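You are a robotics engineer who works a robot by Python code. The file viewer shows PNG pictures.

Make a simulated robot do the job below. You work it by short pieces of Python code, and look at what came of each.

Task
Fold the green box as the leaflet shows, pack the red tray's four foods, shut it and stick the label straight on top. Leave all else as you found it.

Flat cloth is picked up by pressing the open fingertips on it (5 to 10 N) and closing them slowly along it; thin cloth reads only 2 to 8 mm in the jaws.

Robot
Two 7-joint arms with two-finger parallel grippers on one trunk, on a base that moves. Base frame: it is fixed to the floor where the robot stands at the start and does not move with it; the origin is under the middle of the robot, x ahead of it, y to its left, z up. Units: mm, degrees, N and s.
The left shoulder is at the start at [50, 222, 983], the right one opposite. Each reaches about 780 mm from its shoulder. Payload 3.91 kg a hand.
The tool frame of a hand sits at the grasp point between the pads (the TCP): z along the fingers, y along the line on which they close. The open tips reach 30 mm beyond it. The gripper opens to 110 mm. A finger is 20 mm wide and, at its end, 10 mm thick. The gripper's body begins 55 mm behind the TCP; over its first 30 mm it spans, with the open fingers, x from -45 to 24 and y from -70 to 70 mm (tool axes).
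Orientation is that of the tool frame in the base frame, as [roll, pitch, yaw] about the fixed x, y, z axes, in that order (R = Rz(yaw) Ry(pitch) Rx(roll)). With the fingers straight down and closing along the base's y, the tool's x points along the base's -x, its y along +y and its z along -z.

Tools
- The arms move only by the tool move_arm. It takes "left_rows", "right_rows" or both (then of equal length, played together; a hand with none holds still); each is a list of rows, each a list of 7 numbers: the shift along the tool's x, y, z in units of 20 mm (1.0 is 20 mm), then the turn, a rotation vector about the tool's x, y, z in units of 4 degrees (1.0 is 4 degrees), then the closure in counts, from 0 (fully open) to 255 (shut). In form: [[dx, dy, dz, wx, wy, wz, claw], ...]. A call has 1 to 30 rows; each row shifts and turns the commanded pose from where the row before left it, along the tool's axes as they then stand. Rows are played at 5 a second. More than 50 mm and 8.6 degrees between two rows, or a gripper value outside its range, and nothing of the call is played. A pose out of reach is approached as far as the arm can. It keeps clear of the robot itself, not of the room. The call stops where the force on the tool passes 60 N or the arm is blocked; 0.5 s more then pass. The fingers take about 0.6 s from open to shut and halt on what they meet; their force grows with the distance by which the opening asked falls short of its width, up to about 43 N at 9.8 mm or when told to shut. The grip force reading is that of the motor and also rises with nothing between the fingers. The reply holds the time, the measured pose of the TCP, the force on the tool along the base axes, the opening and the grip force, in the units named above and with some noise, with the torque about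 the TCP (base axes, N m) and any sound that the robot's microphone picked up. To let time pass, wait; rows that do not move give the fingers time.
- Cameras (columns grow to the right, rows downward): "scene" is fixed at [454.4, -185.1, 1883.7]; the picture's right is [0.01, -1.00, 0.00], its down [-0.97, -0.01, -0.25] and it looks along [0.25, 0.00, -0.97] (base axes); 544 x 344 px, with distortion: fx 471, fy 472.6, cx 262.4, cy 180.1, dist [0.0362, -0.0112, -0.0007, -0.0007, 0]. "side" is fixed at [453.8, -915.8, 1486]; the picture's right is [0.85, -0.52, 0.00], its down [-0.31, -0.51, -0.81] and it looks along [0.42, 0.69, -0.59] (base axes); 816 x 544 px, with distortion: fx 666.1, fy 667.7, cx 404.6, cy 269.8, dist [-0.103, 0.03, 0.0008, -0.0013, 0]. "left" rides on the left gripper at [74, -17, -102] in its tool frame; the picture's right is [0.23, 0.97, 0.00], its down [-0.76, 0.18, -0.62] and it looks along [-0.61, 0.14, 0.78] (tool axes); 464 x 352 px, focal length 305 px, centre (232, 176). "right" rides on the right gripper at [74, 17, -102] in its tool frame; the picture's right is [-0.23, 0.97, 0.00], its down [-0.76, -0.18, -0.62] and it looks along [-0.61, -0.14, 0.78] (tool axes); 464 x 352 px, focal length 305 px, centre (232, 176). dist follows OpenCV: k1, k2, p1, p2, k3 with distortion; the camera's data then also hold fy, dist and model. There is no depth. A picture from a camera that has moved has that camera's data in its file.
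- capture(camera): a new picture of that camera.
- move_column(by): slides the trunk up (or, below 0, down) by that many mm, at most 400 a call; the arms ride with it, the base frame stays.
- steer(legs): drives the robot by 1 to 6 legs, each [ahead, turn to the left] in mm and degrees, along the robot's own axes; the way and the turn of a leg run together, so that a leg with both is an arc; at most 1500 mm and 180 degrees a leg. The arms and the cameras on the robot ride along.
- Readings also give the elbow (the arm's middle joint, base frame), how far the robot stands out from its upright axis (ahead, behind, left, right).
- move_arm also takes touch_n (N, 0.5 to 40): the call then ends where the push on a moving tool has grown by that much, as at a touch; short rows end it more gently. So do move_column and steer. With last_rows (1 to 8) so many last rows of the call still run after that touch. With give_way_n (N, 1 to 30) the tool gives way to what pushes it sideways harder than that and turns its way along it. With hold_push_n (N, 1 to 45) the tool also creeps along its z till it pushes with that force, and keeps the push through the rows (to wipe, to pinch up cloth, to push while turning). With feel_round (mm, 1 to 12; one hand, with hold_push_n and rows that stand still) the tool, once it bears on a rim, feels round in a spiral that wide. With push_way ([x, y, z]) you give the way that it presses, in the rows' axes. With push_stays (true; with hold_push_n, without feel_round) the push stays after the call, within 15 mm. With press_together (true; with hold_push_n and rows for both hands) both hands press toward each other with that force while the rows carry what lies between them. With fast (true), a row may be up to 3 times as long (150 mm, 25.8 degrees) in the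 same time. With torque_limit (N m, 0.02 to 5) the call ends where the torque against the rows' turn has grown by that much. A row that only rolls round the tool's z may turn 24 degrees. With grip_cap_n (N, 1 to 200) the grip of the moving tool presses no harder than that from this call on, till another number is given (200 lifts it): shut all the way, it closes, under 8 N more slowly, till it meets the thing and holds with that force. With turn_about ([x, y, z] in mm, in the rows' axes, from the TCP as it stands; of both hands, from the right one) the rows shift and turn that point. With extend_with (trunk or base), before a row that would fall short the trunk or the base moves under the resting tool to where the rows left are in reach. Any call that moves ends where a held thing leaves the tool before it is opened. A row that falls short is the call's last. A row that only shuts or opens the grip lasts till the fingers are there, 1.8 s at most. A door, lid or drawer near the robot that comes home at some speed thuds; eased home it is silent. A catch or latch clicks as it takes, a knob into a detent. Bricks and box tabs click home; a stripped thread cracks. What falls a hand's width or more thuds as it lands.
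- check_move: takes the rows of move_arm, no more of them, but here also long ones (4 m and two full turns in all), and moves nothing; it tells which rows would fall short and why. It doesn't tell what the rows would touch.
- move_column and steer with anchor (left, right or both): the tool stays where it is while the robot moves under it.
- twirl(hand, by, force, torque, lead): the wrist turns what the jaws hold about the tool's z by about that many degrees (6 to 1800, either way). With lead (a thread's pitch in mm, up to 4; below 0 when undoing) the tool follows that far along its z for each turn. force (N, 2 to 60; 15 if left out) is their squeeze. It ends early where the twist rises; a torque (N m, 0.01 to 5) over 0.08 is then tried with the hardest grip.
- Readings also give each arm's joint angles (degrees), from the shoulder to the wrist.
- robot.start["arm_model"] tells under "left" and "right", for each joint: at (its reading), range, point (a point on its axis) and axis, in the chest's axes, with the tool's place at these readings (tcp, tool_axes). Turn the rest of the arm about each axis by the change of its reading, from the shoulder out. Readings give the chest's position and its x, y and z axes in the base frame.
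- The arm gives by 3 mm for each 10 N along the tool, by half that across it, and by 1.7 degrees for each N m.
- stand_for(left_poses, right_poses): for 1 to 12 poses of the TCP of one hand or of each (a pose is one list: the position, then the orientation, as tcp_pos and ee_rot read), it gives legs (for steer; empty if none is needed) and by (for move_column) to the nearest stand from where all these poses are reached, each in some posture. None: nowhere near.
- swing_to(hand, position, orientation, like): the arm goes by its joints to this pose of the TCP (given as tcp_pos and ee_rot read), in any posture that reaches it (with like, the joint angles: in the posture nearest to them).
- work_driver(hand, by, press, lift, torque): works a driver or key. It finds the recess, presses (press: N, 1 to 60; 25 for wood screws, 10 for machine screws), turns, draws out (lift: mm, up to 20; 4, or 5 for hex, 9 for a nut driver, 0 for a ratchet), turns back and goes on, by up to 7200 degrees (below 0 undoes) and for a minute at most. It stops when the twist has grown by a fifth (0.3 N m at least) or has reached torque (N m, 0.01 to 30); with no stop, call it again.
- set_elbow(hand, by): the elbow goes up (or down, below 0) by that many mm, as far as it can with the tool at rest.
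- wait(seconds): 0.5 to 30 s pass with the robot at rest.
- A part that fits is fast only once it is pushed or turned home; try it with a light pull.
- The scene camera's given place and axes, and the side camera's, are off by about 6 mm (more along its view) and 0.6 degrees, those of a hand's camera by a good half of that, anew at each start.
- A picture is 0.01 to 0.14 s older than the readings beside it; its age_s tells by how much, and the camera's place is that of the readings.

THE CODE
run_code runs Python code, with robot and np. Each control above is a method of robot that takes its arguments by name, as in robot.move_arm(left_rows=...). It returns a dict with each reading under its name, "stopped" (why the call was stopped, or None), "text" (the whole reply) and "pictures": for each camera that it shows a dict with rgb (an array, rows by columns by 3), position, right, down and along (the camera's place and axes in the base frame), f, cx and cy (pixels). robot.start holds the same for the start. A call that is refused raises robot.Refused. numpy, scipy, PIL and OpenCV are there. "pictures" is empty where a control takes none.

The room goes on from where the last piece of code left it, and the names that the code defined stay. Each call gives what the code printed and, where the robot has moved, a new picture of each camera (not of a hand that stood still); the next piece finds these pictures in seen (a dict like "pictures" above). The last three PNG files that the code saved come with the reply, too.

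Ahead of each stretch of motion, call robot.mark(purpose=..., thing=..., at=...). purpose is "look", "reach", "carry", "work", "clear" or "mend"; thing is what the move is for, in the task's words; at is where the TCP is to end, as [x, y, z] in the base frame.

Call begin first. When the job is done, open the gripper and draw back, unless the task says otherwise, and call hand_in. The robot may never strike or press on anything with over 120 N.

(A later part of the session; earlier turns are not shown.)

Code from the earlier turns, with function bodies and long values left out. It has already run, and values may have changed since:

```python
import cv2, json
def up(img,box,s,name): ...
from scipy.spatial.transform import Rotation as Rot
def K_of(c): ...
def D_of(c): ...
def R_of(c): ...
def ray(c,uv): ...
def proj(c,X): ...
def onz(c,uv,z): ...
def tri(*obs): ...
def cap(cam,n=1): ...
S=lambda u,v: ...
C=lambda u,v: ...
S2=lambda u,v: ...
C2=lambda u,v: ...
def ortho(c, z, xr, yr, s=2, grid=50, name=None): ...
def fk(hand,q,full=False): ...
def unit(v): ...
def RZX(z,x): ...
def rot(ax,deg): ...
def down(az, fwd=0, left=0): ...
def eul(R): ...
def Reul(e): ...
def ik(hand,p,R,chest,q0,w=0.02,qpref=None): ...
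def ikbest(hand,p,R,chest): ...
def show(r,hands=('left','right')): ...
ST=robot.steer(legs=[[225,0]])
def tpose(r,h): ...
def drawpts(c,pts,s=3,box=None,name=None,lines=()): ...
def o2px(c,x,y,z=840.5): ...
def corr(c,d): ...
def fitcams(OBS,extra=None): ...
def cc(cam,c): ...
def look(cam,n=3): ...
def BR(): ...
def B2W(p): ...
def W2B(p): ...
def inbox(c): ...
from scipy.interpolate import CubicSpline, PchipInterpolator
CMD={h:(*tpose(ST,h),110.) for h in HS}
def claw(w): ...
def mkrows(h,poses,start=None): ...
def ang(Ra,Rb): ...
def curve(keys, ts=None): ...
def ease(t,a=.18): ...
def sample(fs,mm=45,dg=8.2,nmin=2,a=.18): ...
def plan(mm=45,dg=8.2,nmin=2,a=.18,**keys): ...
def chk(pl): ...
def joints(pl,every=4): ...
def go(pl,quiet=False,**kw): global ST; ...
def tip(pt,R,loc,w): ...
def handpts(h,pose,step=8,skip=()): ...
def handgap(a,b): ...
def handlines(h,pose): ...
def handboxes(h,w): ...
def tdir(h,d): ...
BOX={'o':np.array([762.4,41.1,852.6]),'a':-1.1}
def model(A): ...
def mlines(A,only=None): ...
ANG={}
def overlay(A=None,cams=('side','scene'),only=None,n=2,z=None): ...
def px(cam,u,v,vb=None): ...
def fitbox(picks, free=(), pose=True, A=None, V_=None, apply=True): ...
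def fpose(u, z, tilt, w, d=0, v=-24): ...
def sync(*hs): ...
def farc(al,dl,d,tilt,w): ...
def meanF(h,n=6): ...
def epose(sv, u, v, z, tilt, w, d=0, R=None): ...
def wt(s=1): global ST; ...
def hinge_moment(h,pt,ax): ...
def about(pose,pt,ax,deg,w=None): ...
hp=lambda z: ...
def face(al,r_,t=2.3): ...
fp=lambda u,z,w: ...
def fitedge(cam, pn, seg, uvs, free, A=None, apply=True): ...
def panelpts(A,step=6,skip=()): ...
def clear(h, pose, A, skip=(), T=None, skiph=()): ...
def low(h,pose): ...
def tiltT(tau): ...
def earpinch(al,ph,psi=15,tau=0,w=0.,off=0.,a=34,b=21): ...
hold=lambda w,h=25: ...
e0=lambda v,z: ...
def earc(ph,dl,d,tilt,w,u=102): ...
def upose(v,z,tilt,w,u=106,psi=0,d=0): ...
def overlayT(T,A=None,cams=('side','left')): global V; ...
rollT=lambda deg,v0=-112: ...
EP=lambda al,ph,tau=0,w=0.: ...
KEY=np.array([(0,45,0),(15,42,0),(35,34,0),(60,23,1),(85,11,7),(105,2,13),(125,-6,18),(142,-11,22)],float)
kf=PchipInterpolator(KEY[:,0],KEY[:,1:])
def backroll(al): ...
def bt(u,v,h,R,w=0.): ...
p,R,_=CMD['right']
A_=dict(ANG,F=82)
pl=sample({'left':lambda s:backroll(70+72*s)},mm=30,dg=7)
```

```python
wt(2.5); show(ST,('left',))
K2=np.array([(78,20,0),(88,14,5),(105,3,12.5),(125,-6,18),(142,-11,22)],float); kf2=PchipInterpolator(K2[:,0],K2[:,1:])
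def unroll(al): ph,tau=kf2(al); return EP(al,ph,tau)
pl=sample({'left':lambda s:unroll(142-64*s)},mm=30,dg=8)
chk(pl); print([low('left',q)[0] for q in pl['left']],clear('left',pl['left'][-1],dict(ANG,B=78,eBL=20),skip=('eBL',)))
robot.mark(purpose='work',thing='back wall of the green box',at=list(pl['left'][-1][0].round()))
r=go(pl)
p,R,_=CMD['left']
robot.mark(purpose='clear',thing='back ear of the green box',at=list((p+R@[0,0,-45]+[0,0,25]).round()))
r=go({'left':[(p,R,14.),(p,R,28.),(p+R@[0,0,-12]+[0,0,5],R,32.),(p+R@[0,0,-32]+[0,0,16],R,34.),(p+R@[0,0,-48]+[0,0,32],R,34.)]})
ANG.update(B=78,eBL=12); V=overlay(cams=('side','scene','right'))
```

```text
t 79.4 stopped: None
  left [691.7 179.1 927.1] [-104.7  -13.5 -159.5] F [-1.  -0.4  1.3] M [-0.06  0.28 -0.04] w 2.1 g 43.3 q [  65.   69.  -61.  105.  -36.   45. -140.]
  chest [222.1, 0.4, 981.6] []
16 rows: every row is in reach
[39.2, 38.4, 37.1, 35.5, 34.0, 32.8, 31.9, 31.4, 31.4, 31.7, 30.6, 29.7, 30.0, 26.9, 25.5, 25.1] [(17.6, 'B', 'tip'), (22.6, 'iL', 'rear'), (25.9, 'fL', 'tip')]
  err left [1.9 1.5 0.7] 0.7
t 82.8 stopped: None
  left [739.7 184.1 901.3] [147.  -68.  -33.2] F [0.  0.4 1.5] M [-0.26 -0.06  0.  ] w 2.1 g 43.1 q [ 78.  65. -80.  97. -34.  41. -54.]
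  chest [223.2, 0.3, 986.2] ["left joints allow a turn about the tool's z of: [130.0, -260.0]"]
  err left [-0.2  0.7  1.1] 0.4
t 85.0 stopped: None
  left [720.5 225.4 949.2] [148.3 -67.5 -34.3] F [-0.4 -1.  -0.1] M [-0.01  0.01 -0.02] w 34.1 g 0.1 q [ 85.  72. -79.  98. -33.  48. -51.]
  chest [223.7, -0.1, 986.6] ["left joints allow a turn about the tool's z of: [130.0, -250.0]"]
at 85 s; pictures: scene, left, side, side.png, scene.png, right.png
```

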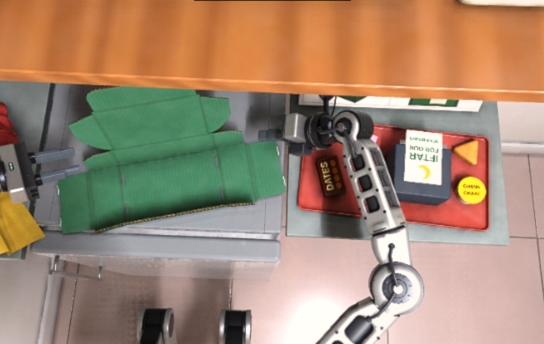

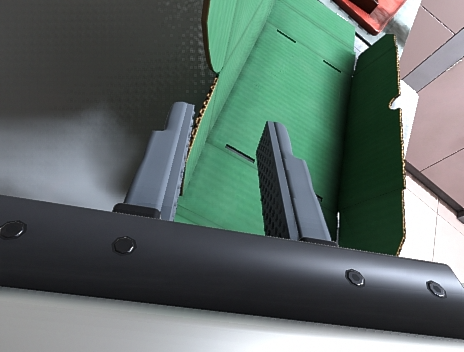

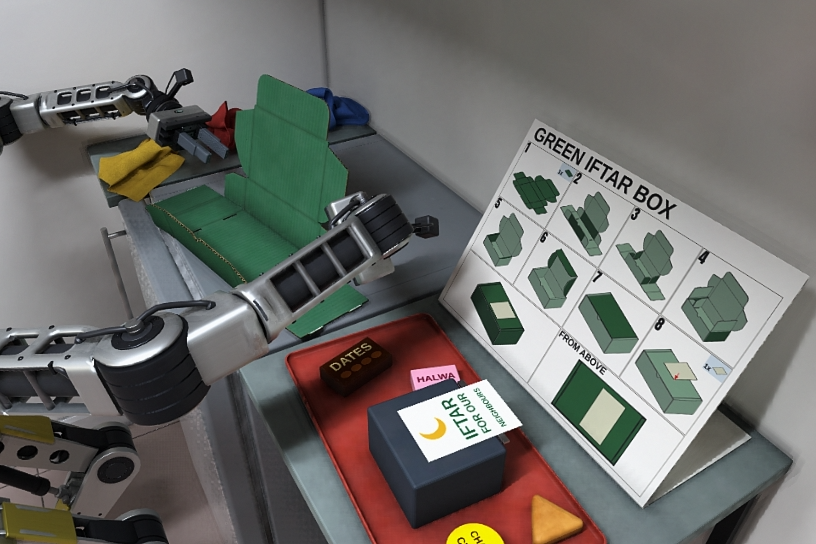

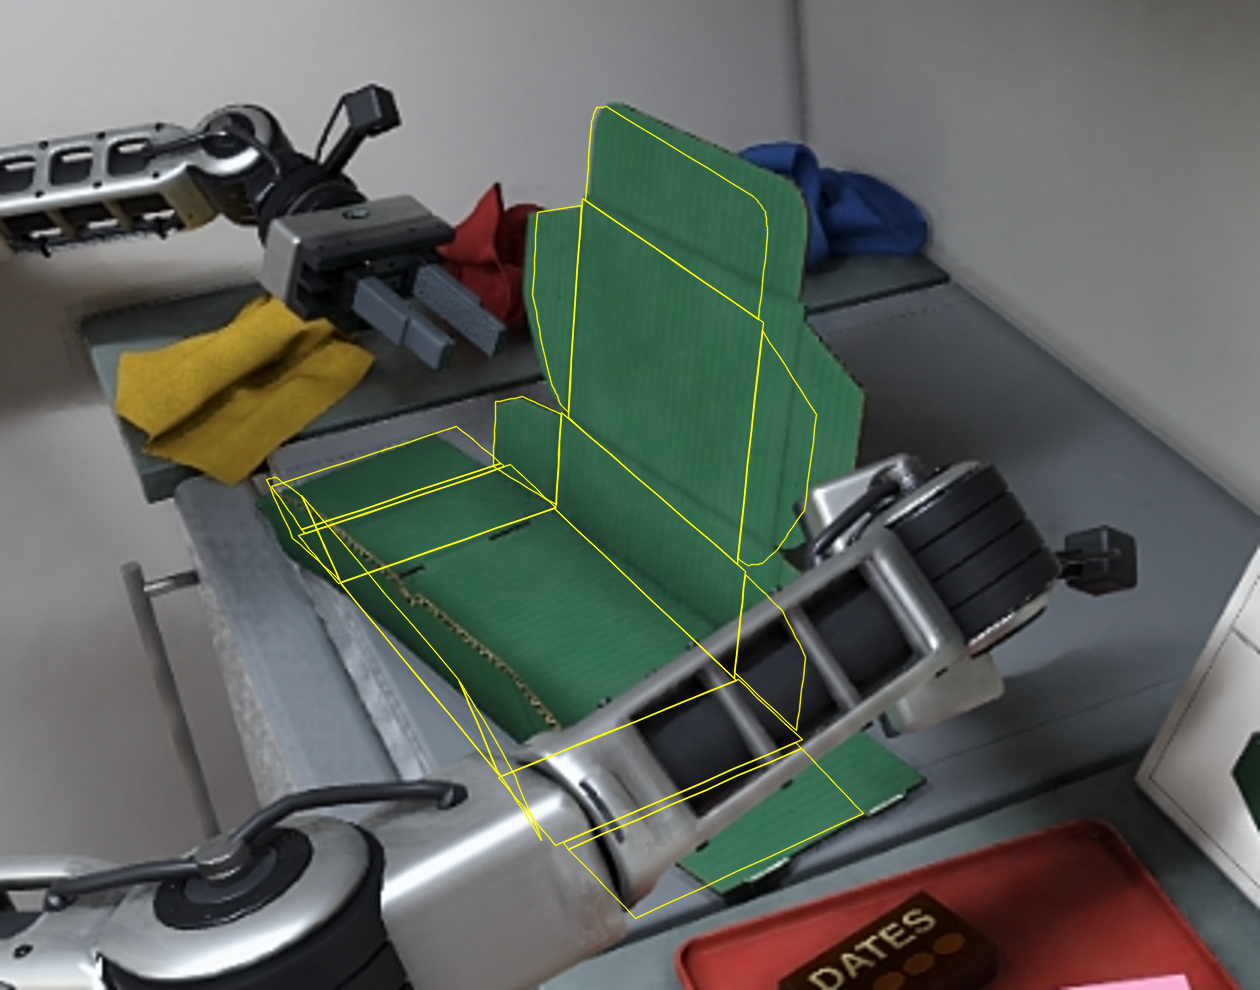

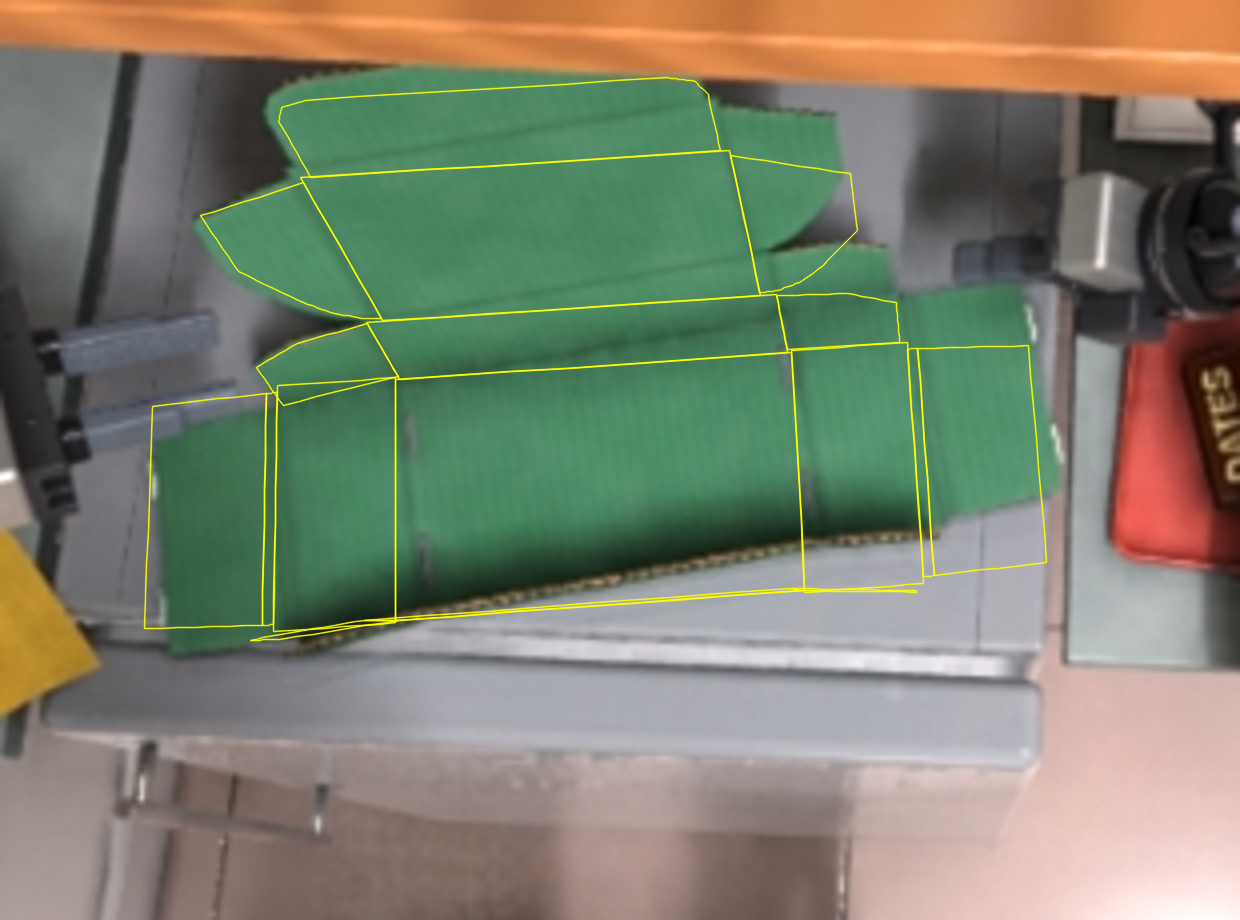

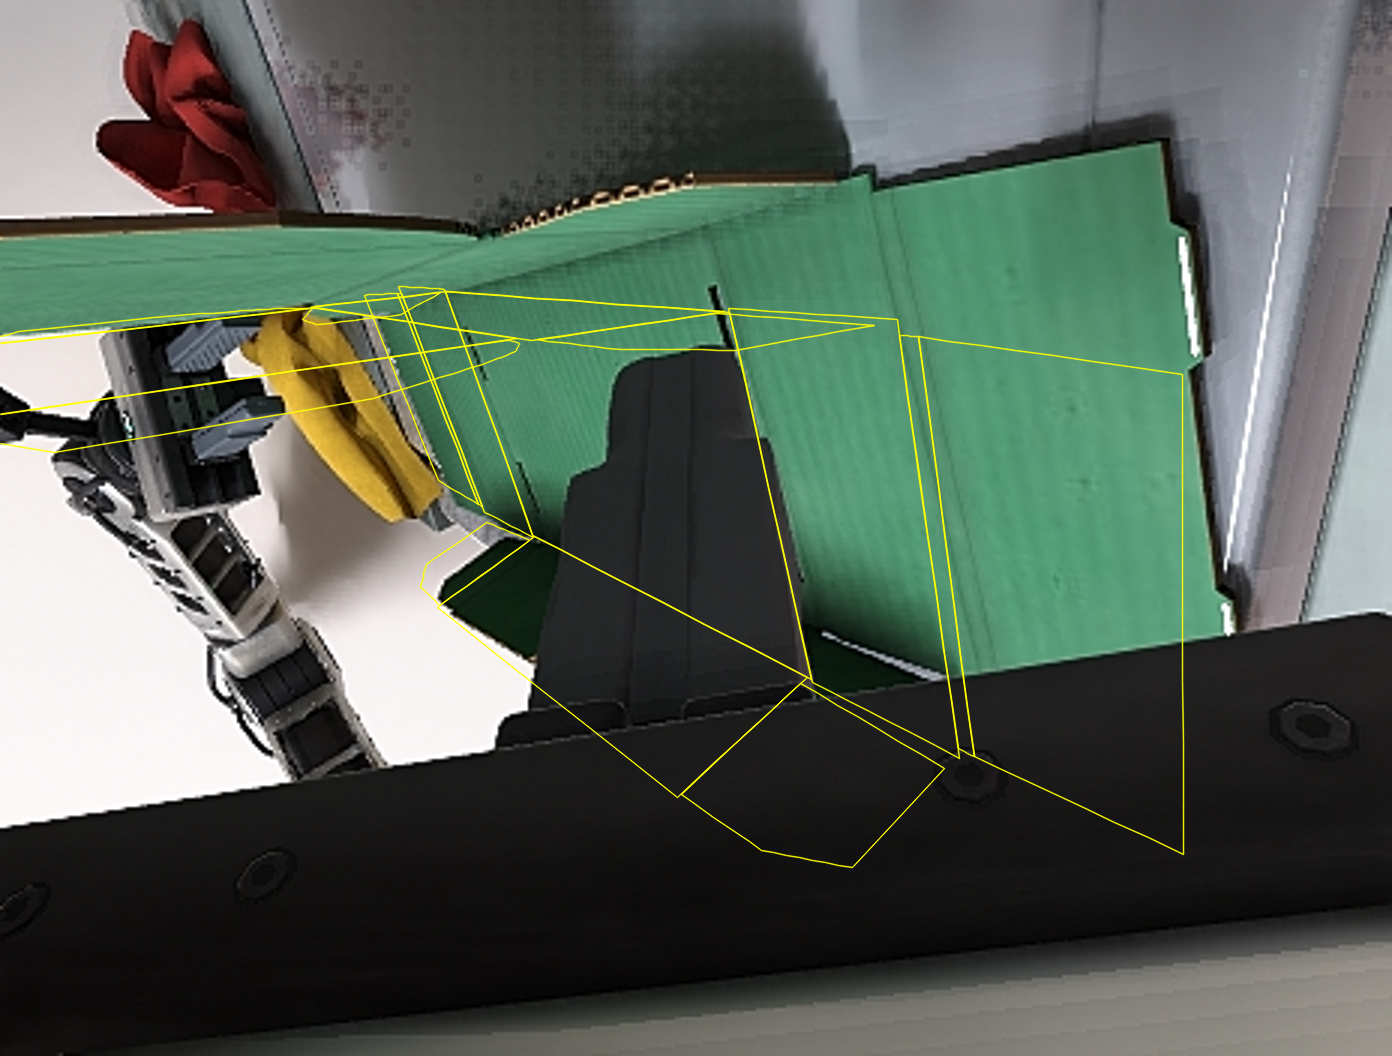

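```python
V['left']=look('left',2)
pk=[('scene','base',ab,px('scene',*uv)) for ab,uv in [((36.5,106.2),(411,432)),((-36.5,106.2),(426,560)),((-36.5,-106.2),(810,490))]]
pk+=[('side','base',(36.5,106.2),px('side',510,531)),('right','base',(51,-106.2),px('right',713,288)),('left','base',(36.5,106.2),np.array([241,154.])),('left','base',(36.5,-106.2),np.array([286,35.])),('left','base',(-36.5,-106.2),np.array([332,67.]))]
pk+=[('scene','iR',(63,-63.1),px('scene',1021,283)),('scene','iR',(-63,-63.1),px('scene',1061,490)),('side','iR',(63,-63.1),px('side',925,780)),('side','iR',(-63,-63.1),px('side',724,893)),('right','iR',(63,-63.1),px('right',1160,142))]
pk+=[('scene','iL',(-63,63.1),px('scene',171,657)),('side','iL',(63,63.1),px('side',440,434))]
pk+=[('side','fR',(108,-56),px('side',863,390)),('side','lid',(134,-101),px('side',804,306)),('scene','fR',(108,-56),px('scene',836,114)),('scene','fL',(108,56),px('scene',193,218)),('scene','B',(64.6,-109.8),px('scene',778,250)),('right','eBR',(47.2,-64.2),px('right',693,184))]
pk+=[('scene','F',(-64.6,-109.8),px('scene',805,544)),('left','F',(-54,0),np.array([389,103.]))]
fitbox(pk,free=('B','lid','F','oR','oL','eBR'))
V=overlay(cams=('side','scene','left'))
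```

```text
pose [703.4  14.6  11.8] {'B': np.float64(77.5), 'lid': np.float64(-1.2), 'F': np.float64(81.4), 'oR': np.float64(0.5), 'oL': np.float64(-0.4), 'eBR': np.float64(-3.5)} res mm [ 0.5  0.1  0.4 -1.2 -2.2 -0.1  1.6 -0.2  0.2  1.2 -2.  -1.4  0.2  0.7
  0.7 -1.4 -1.  -1.6  0.4  0.   0.6 -0.2 -1.   1.   1.4  3.5  0.7 -2.8
 -2.6  0.6  1.4  0.8 -0.5 -0.4 -1.  -0.3 -0.6  1.  -5.4  1.  -0.4  0.1
  6.1 -3.1  1.3  2. ]
at 85 s; pictures: side.png, scene.png, left.png
```

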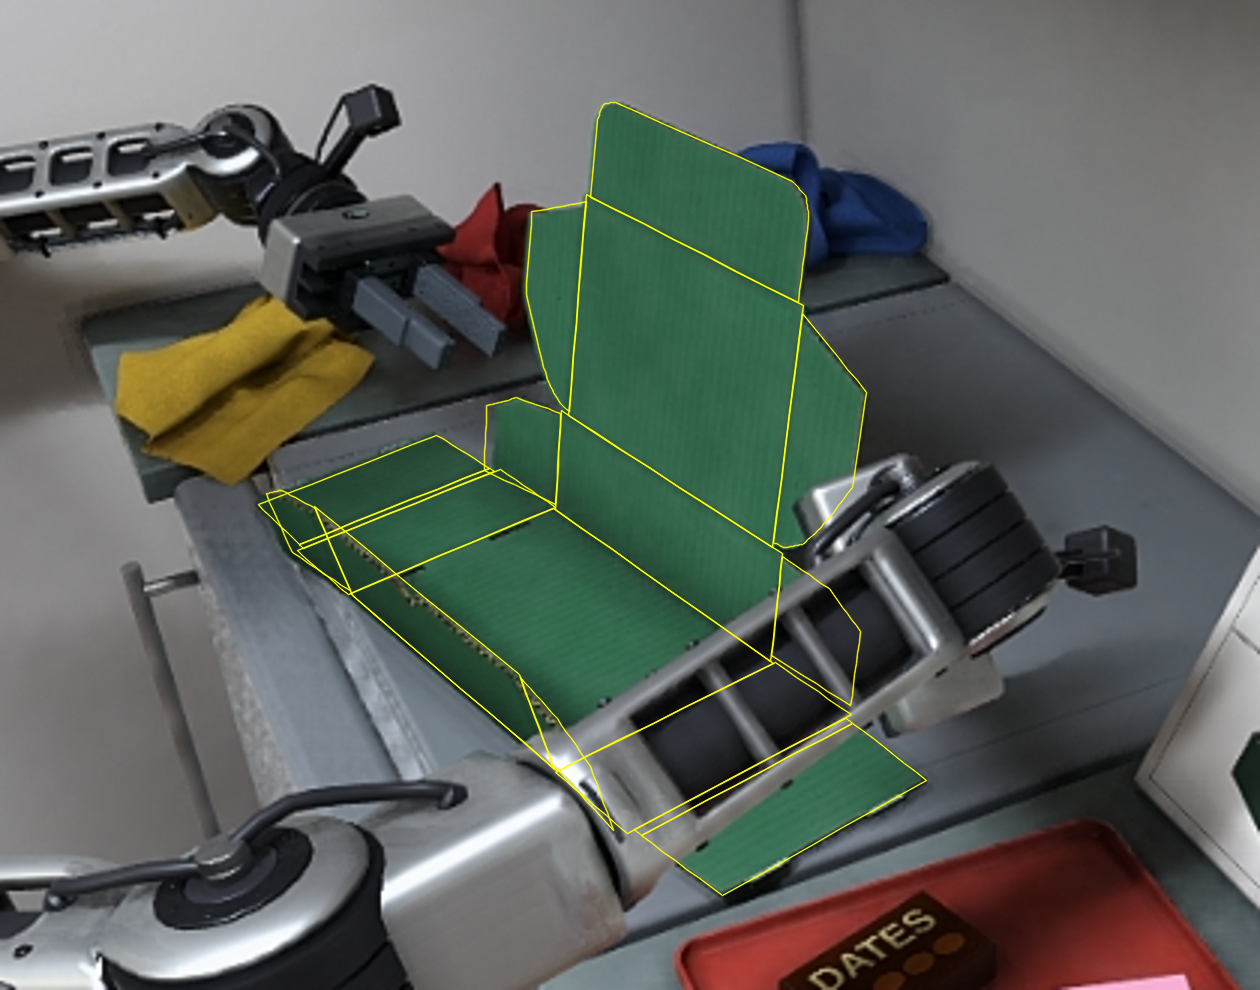

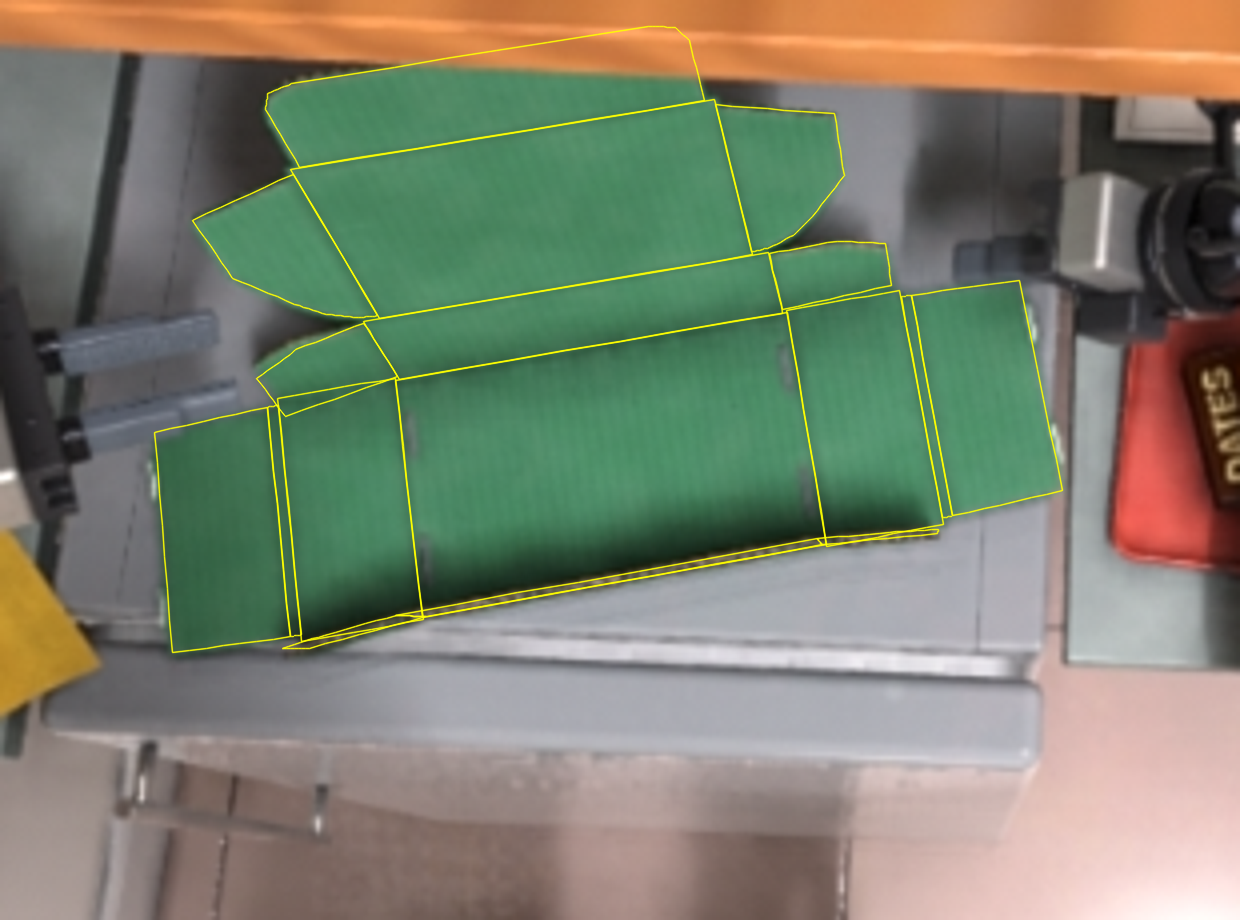

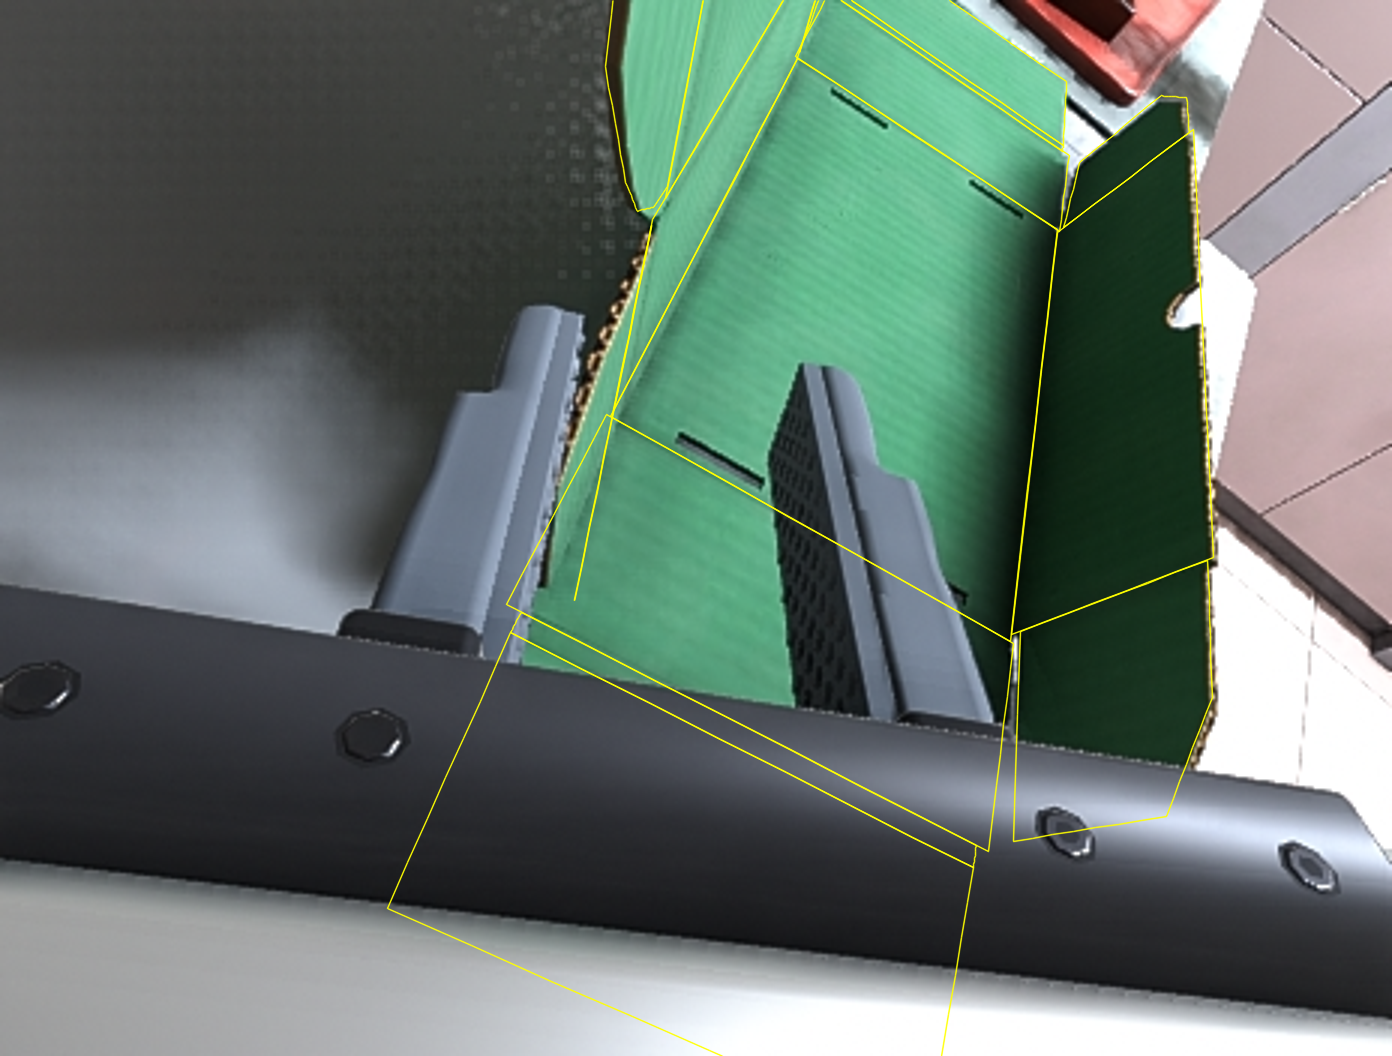

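```python
sync('left'); ANG.update(oR=0,oL=0,eBL=7)
Rp=down(-90,0,-35)
p,R,_=CMD['left']
pl=plan(left=[(B2W([0,175,128]),BR()@down(-90,8,-58),36),bt(-62,95,92,down(-90,3,-42),38),bt(-75,68,62,Rp,38),bt(-74,55,28,Rp,30)],mm=32)
print([clear('left',q,ANG)[0] for q in pl['left'][::2]]); chk(pl)
robot.mark(purpose='reach',thing='front wall of the green box',at=list(pl['left'][-1][0].round()))
r=go(pl)
r=go({'left':[bt(-71.5,55,28,Rp,12),bt(-70.3,55,28,Rp,0),bt(-70.3,55,28,Rp,0)]},grip_cap_n=43)
old=dict(o=BOX['o'].copy(),a=BOX['a'])
BOX={'o':np.array([690,24,852.6]),'a':0.}
pl=plan(left=[bt(-70.3,55,28.5,Rp,0)],mm=10,dg=3.5)
robot.mark(purpose='work',thing='green box',at=list(pl['left'][-1][0].round()))
r=go(pl); ANG['F']=90
V=overlay(cams=('side','scene','right'))
```

```text
[(29.3, 'eBL', 'tip'), (32.0, 'fL', 'tip'), (59.7, 'fL', 'tip'), (33.9, 'eFL', 'tip'), (11.6, 'F', 'tip'), (9.8, 'F', 'fing')]
12 rows: every row is in reach
  err left [0.2 0.4 0.1] 0.0
t 88.1 stopped: None
  left [616.4  70.5 905.3] [180.  -35.  -78.2] F [-0.2  0.7 -0.6] M [-0.01  0.02 -0.02] w 30.0 g 0.1 q [104.  50. -91. 119. -71.  60. -10.]
  chest [223.7, -0.3, 982.1] ["left joints allow a turn about the tool's z of: [160.0, -220.0]"]
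  err left [ 0.  -0.3 -1.4] 0.0
t 88.8 stopped: None
  left [619.9  70.6 903.8] [180.  -35.  -78.2] F [-0.7 -0.2 -0.2] M [ 0.01 -0.03 -0.07] w 2.5 g 42.1 q [104.  50. -91. 118. -71.  60. -11.]
  chest [223.6, -0.3, 982.1] ["left joints allow a turn about the tool's z of: [160.0, -220.0]"]
  err left [ 0.2 -0.3 -1.3] 0.2
t 90.3 stopped: None
  left [619.9  95.9 904.4] [-179.8  -35.   -90. ] F [-0.1  0.2  0. ] M [-0.01 -0.04  0.01] w 2.5 g 43.2 q [100.  52. -87. 113. -63.  67. -31.]
  chest [223.7, -0.3, 982.1] ["left joints allow a turn about the tool's z of: [140.0, -240.0]"]
at 90 s; pictures: scene, left, side, side.png, scene.png, right.png
```

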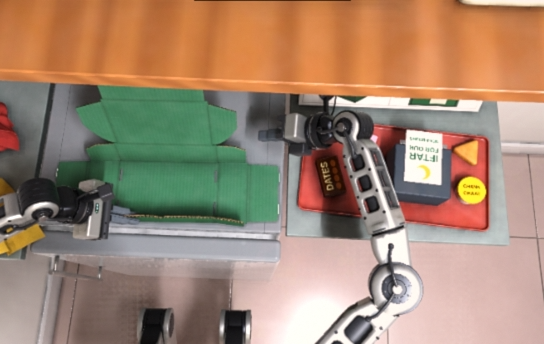

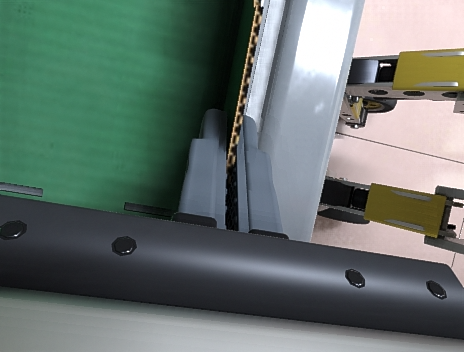

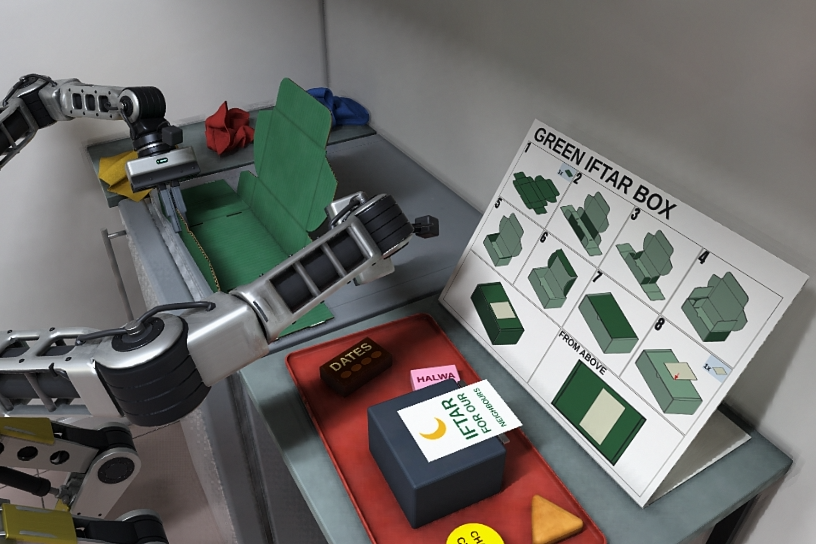

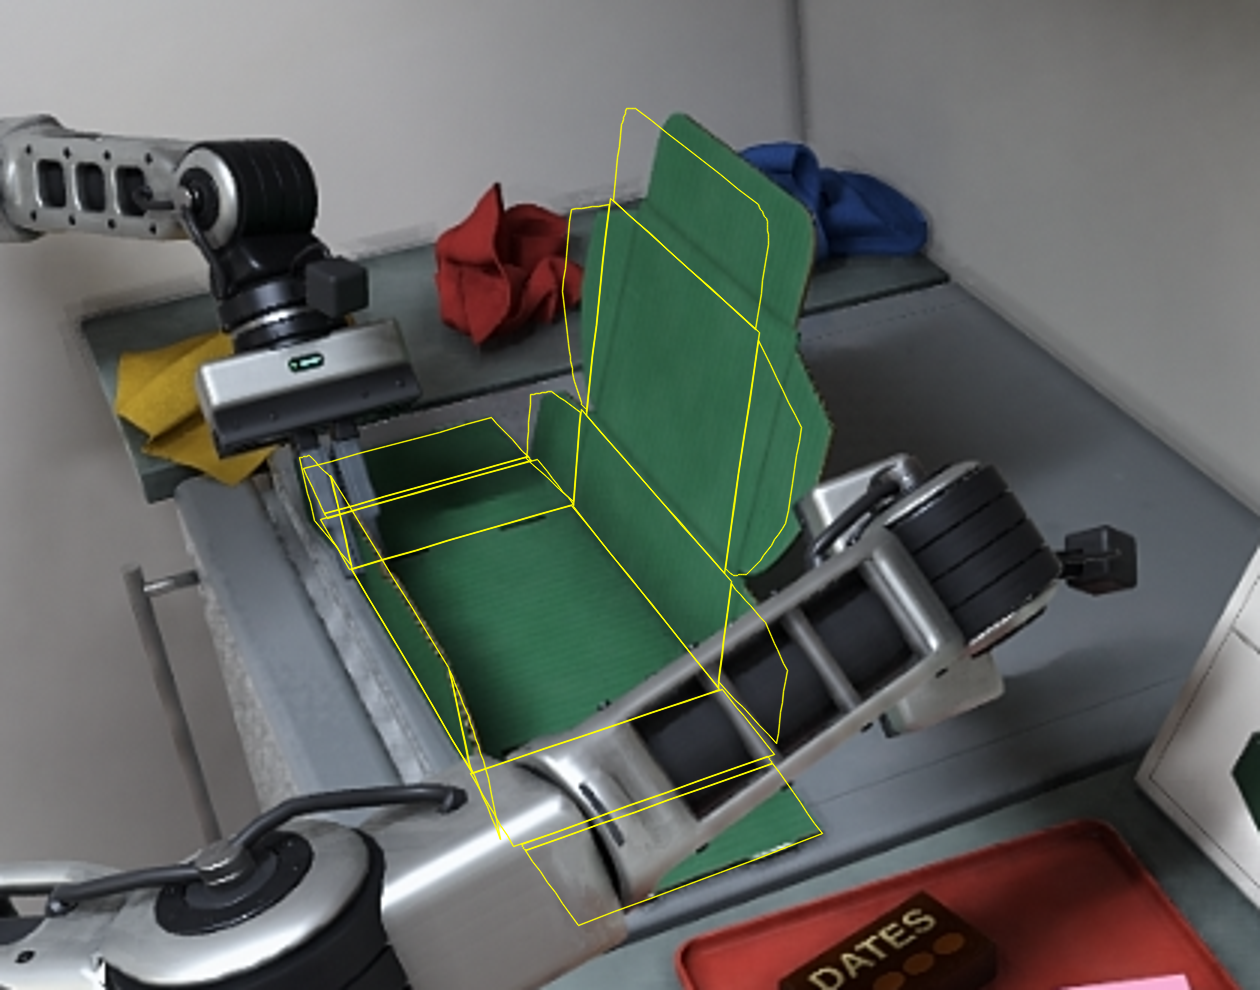

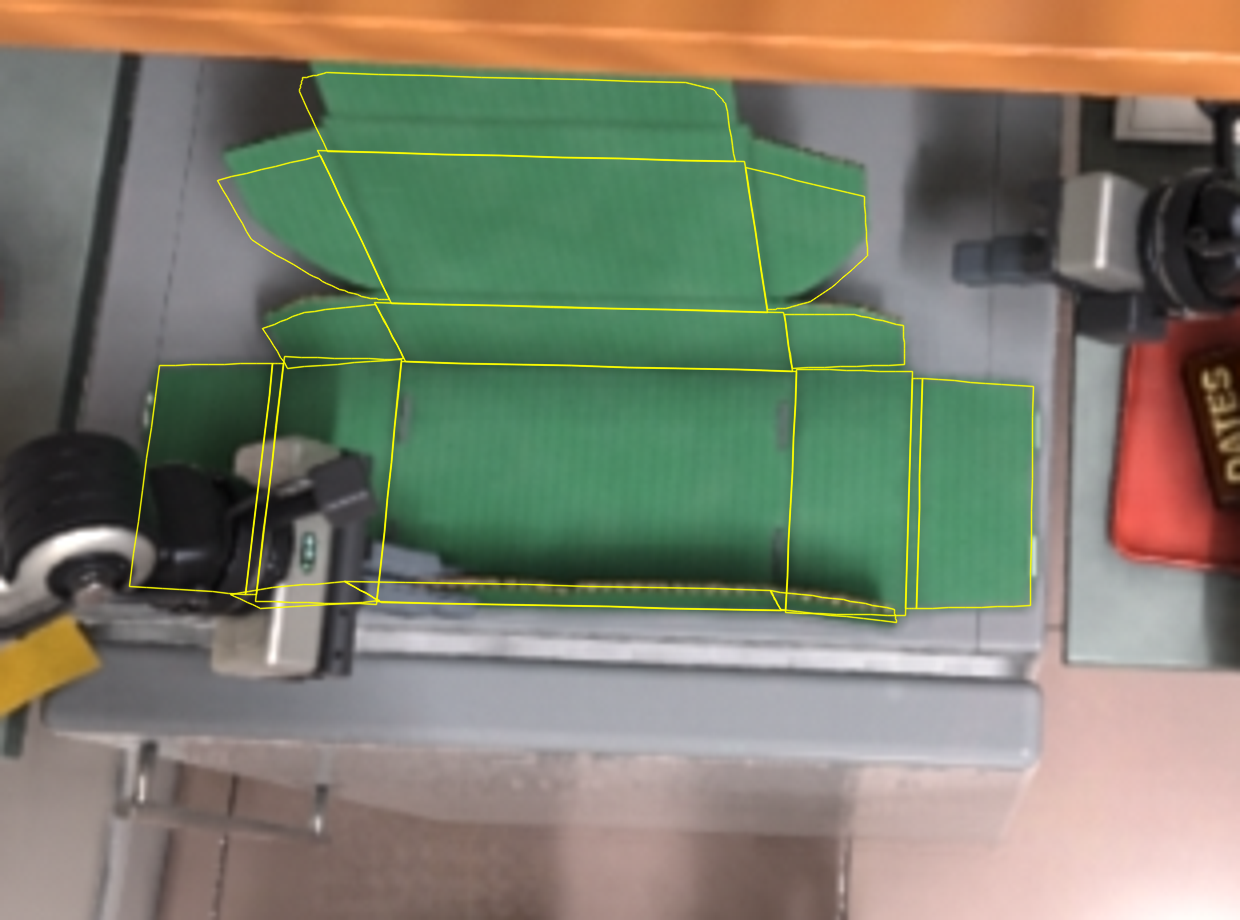

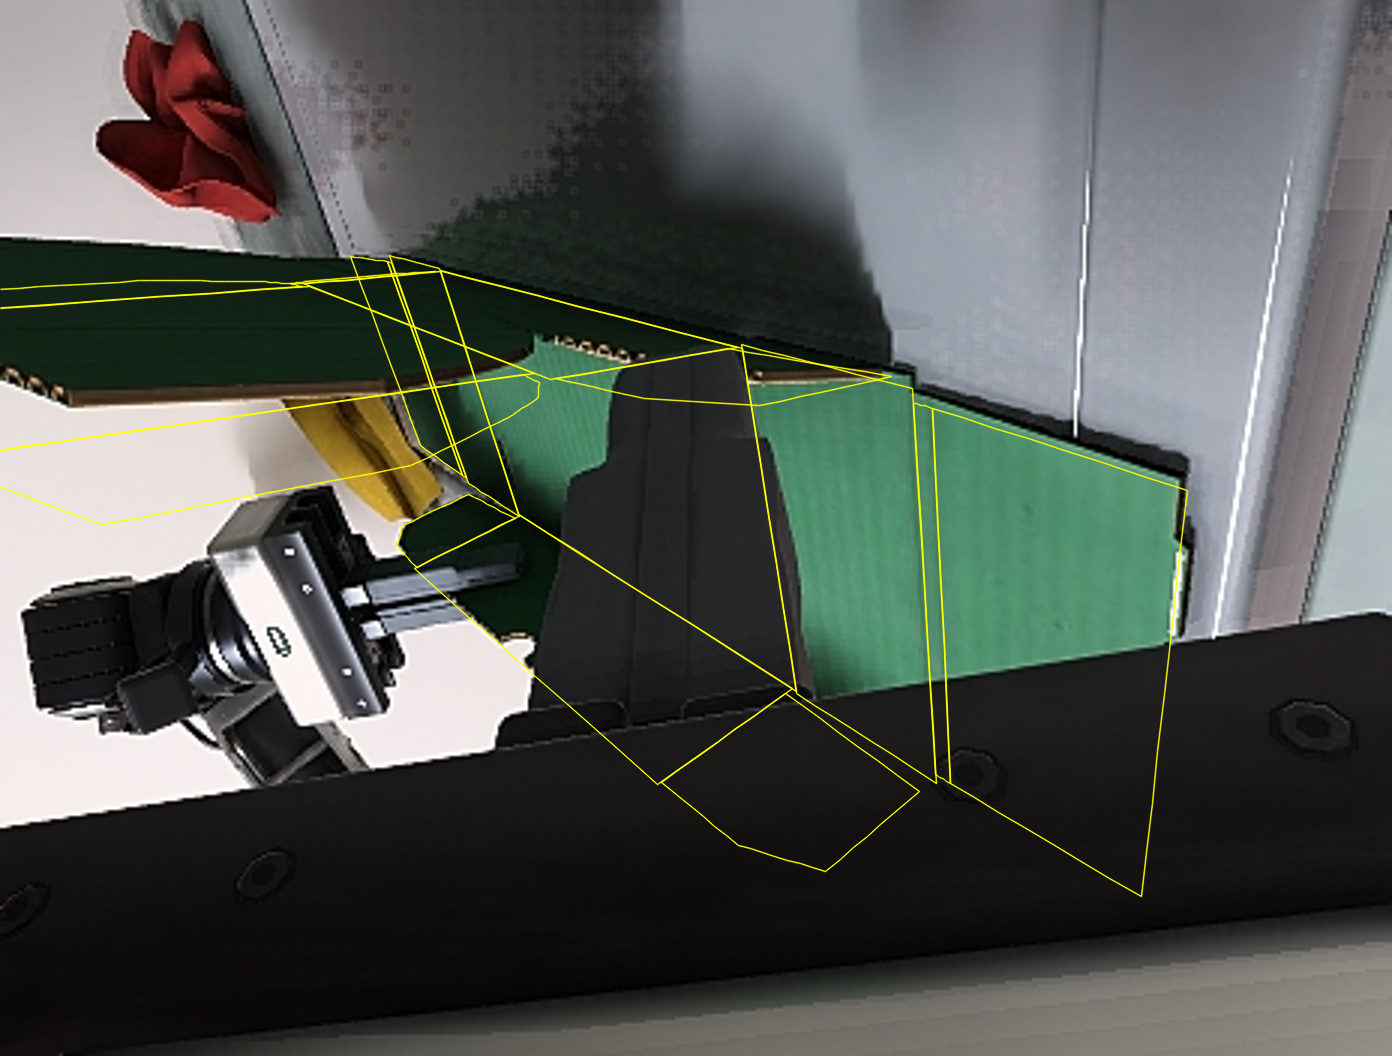

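```python
pk=[('scene','base',ab,px('scene',*uv)) for ab,uv in [((36.5,106.2),(405,416)),((36.5,-106.2),(783,423))]]
pk+=[('side','base',(36.5,106.2),px('side',523,523)),('scene','iR',(63,-63.1),px('scene',1033,381)),('right','iR',(63,-63.1),px('right',1176,475)),('scene','iL',(63,63.1),px('scene',159,366))]
pk+=[('side','fR',(108,-56),px('side',830,428)),('scene','fR',(108,-56),px('scene',864,166)),('scene','fL',(108,56),px('scene',224,155)),('right','fR',(108,-56),px('right',72,405)),('right','B',(64.6,-109.8),px('right',535,343)),('right','eBR',(47.2,-64.2),px('right',750,383))]
fitbox(pk,free=('B','lid','oR','eBR'))
def touchpose(h,pn,ab,R,A,w=0.,side=-1,gap=0.,parts=('tip','fing')):
    # fingertip's middle over point ab of panel pn, shifted along the normal till the fingers just touch its outer (side=-1) or inner face
    Pn=model(A); Rf,t=model.FR[pn]; poly=((Pn[pn]-t)@Rf)[:,:2].astype(np.float32)
    c=Rf@np.r_[ab,0]+t; pose=bt(*c,R,w); hp_=handpts(h,pose,3); Q=(W2B(np.vstack([hp_[k] for k in parts]))-t)@Rf
    ins=np.array([cv2.pointPolygonTest(poly,(float(q[0]),float(q[1])),False)>=0 for q in Q])
    o=(-2.3-gap-Q[ins,2].max()) if side<0 else (.3+gap-Q[ins,2].min())
    return bt(*(c+Rf[:,2]*o),R,w)
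def earpath(h,n,keys,A):
    sv=1 if h=='left' else -1; su=1 if n=='B' else -1; pn='e'+n+('L' if sv>0 else 'R')
    return [touchpose(h,pn,(su*a,sv*b),down(0,f,-sv*l),dict(A,**{pn:ph},**({n:wa} if wa else {})),gap=g) for ph,a,b,f,l,g,wa in keys]
Bk=ANG['B']
kB=[(0,20,46,10,50,7,0),(25,20,46,12,48,0,Bk+3),(55,20,47,16,44,0,Bk+3),(85,20,48,22,36,0,Bk),(112,20,50,27,28,0,Bk-3),(135,20,52,30,22,0,Bk-5),(156,20,52,32,18,0,Bk-7)]
pB=earpath('right','B',kB,ANG)
for k,q in zip(kB,pB): print(k[0],W2B(q[0]+q[1]@[0,0,30]).round(),low('right',q),clear('right',q,dict(ANG,eBR=k[0]),skip=('eBR',)),round(handgap(CMD['left'],q)))
kF=[(-5,22,46,10,35,7,0),(25,22,47,10,35,0,0),(55,22,48,8,34,0,0),(85,22,48,6,30,0,0),(112,22,48,4,24,0,0),(135,22,50,2,18,0,0),(152,22,50,0,14,0,0)]
pF=earpath('right','F',kF,ANG)
for k,q in zip(kF,pF): print(k[0],W2B(q[0]+q[1]@[0,0,30]).round(),low('right',q),clear('right',q,dict(ANG,eBR=82,eFR=k[0]),skip=('eFR',)),round(handgap(CMD['left'],q)))
```

```text
pose [6.91e+02 2.42e+01 5.00e-01] {'B': np.float64(70.8), 'lid': np.float64(0.9), 'oR': np.float64(0.7), 'eBR': np.float64(-0.7)} res mm [ 0.   0.1 -0.4 -0.6  0.9 -0.  -0.8 -0.6  0.8  0.8 -1.   0.5  1.7 -1.5
 -0.7 -0.  -1.4 -0.5  0.3  1.2  2.9  0.1  1.6  0.2]
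0 [ 110. -156.    7.] (0.7, 'tip') [(19.9, 'iR', 'body'), (27.0, 'oR', 'fing'), (29.5, 'sR', 'fing')] 254
25 [  74. -160.   19.] (13.2, 'tip') [(10.1, 'oR', 'tip'), (15.5, 'sR', 'tip'), (19.5, 'iR', 'tip')] 235
55 [  46. -150.   27.] (21.1, 'tip') [(18.0, 'oR', 'tip'), (28.5, 'sR', 'tip'), (32.5, 'iR', 'fing')] 212
85 [  31. -127.   34.] (27.9, 'tip') [(25.3, 'oR', 'tip'), (32.6, 'base', 'tip'), (42.4, 'B', 'tip')] 184
112 [  30. -101.   37.] (31.4, 'tip') [(28.8, 'base', 'tip'), (29.2, 'oR', 'tip'), (30.1, 'eFR', 'rear')] 152
135 [ 37. -81.  36.] (30.6, 'tip') [(28.0, 'base', 'tip'), (28.6, 'eFR', 'rear'), (29.3, 'F', 'rear')] 126
156 [ 51. -66.  31.] (25.4, 'tip') [(19.8, 'B', 'tip'), (23.1, 'base', 'tip'), (30.5, 'F', 'rear')] 107
-5 [ -93. -154.   22.] (17.4, 'tip') [(21.1, 'oR', 'tip'), (27.7, 'sR', 'tip'), (31.2, 'iR', 'tip')] 193
25 [ -62. -158.   22.] (17.4, 'tip') [(14.3, 'oR', 'tip'), (18.8, 'sR', 'tip'), (22.8, 'iR', 'tip')] 197
55 [ -38. -149.   22.] (17.9, 'tip') [(15.0, 'oR', 'tip'), (25.5, 'sR', 'tip'), (30.5, 'iR', 'tip')] 188
85 [ -22. -125.   22.] (18.7, 'tip') [(16.2, 'oR', 'tip'), (20.8, 'eBR', 'tip'), (24.3, 'base', 'tip')] 166
112 [ -19. -106.   22.] (19.9, 'tip') [(17.5, 'base', 'tip'), (17.5, 'oR', 'tip'), (18.1, 'eBR', 'tip')] 147
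135 [-22. -86.  22.] (21.2, 'tip') [(18.6, 'base', 'tip'), (24.8, 'oR', 'tip'), (27.9, 'eBR', 'fing')] 127
152 [-31. -73.  22.] (22.2, 'tip') [(19.6, 'base', 'tip'), (26.8, 'F', 'fing'), (34.8, 'oR', 'tip')] 108
at 90 s; pictures: none, as the robot has not moved
```

```python
sync('right')
def backpinch(al,w,out=0,a=36,v=-93,psi=20):
    model({'B':al}); R,t=model.FR['B']; s_,c_=np.sin(np.radians(psi)),np.cos(np.radians(psi))
    Rt=R@RZX([-s_,c_,0],[c_,s_,0]); return bt(*(R@np.array([a+out*s_,v-out*c_,-1.3])+t),Rt,w)
p,R,_=CMD['right']; q=backpinch(71,30,92)
mid=(q[0]*.5+p*.5+[0,-6,0],Rot.from_rotvec(Rot.from_matrix(q[1]@R.T).as_rotvec()*.55).as_matrix()@R,24)
pl=plan(right=[mid,q,backpinch(71,28,45),backpinch(71,22,0)],mm=30)
print([clear('right',q,ANG)[0] for q in pl['right'][::2]],[low('right',q) for q in pl['right'][-3:]]); chk(pl)
print(clear('right',backpinch(88,0),dict(ANG,B=88),skip=('B','eBR')),low('right',backpinch(88,0)))
robot.mark(purpose='reach',thing='back wall of the green box',at=list(pl['right'][-1][0].round()))
r=go(pl)
robot.mark(purpose='work',thing='back wall of the green box',at=list(backpinch(88,0)[0].round()))
r=go({'right':[backpinch(74,18),backpinch(80,12),backpinch(86,6),backpinch(88,0),backpinch(88,0)]},grip_cap_n=43); show(ST,('left',))
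ANG['B']=88; V=overlay(cams=('side','scene','right'))
```

```text
[(47.9, 'fR', 'tip'), (45.1, 'fR', 'tip'), (40.5, 'fR', 'tip'), (37.9, 'fR', 'tip'), (37.8, 'eBR', 'tip'), (34.1, 'eBR', 'tip'), (29.6, 'eBR', 'tip'), (22.6, 'eBR', 'tip'), (12.3, 'eBR', 'tip'), (10.0, 'eBR', 'fing'), (1.7, 'eBR', 'rack')] [(21.7, 'body'), (18.0, 'body'), (16.7, 'body')]
21 rows: every row is in reach
[(12.6, 'fR', 'fing'), (12.8, 'lid', 'tip'), (24.9, 'iR', 'rear')] (27.6, 'rear')
  err right [-0.4 -0.5 -2.4] 0.2
t 95.2 stopped: None
  right [776.7 -96.8 893.5] [-134.7  -62.5   48.6] F [ 0.  -0.5 -0.2] M [ 0.02 -0.01  0.  ] w 22.6 g 0.2 q [ 84.  35. -84.  59. -25.  74. -64.]
  chest [224.0, 0.1, 984.7] ["right joints allow a turn about the tool's z of: [260.0, -120.0]"]
  err right [-1.2  0.3 -0.1] 0.3
t 96.3 stopped: None
  right [762.5 -96.1 898.7] [-173.8  -70.    84.9] F [-1.5  1.5  1.9] M [-0.04  0.14  0.01] w 2.4 g 42.7 q [ 83.  41. -83.  72. -28.  63. -76.]
  chest [223.9, 0.1, 984.5] ["right joints allow a turn about the tool's z of: [280.0, -110.0]"]
t 96.3 stopped: None
  left [621.3  94.6 904.6] [-179.7  -35.   -89.9] F [ 3.  -0.8 -1.5] M [ 0.04 -0.13  0.15] w 2.5 g 43.0 q [100.  52. -88. 114. -63.  66. -31.]
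  chest [223.9, 0.1, 984.5] ["right joints allow a turn about the tool's z of: [280.0, -110.0]"]
at 96 s; pictures: scene, right, side, side.png, scene.png, right.png
```

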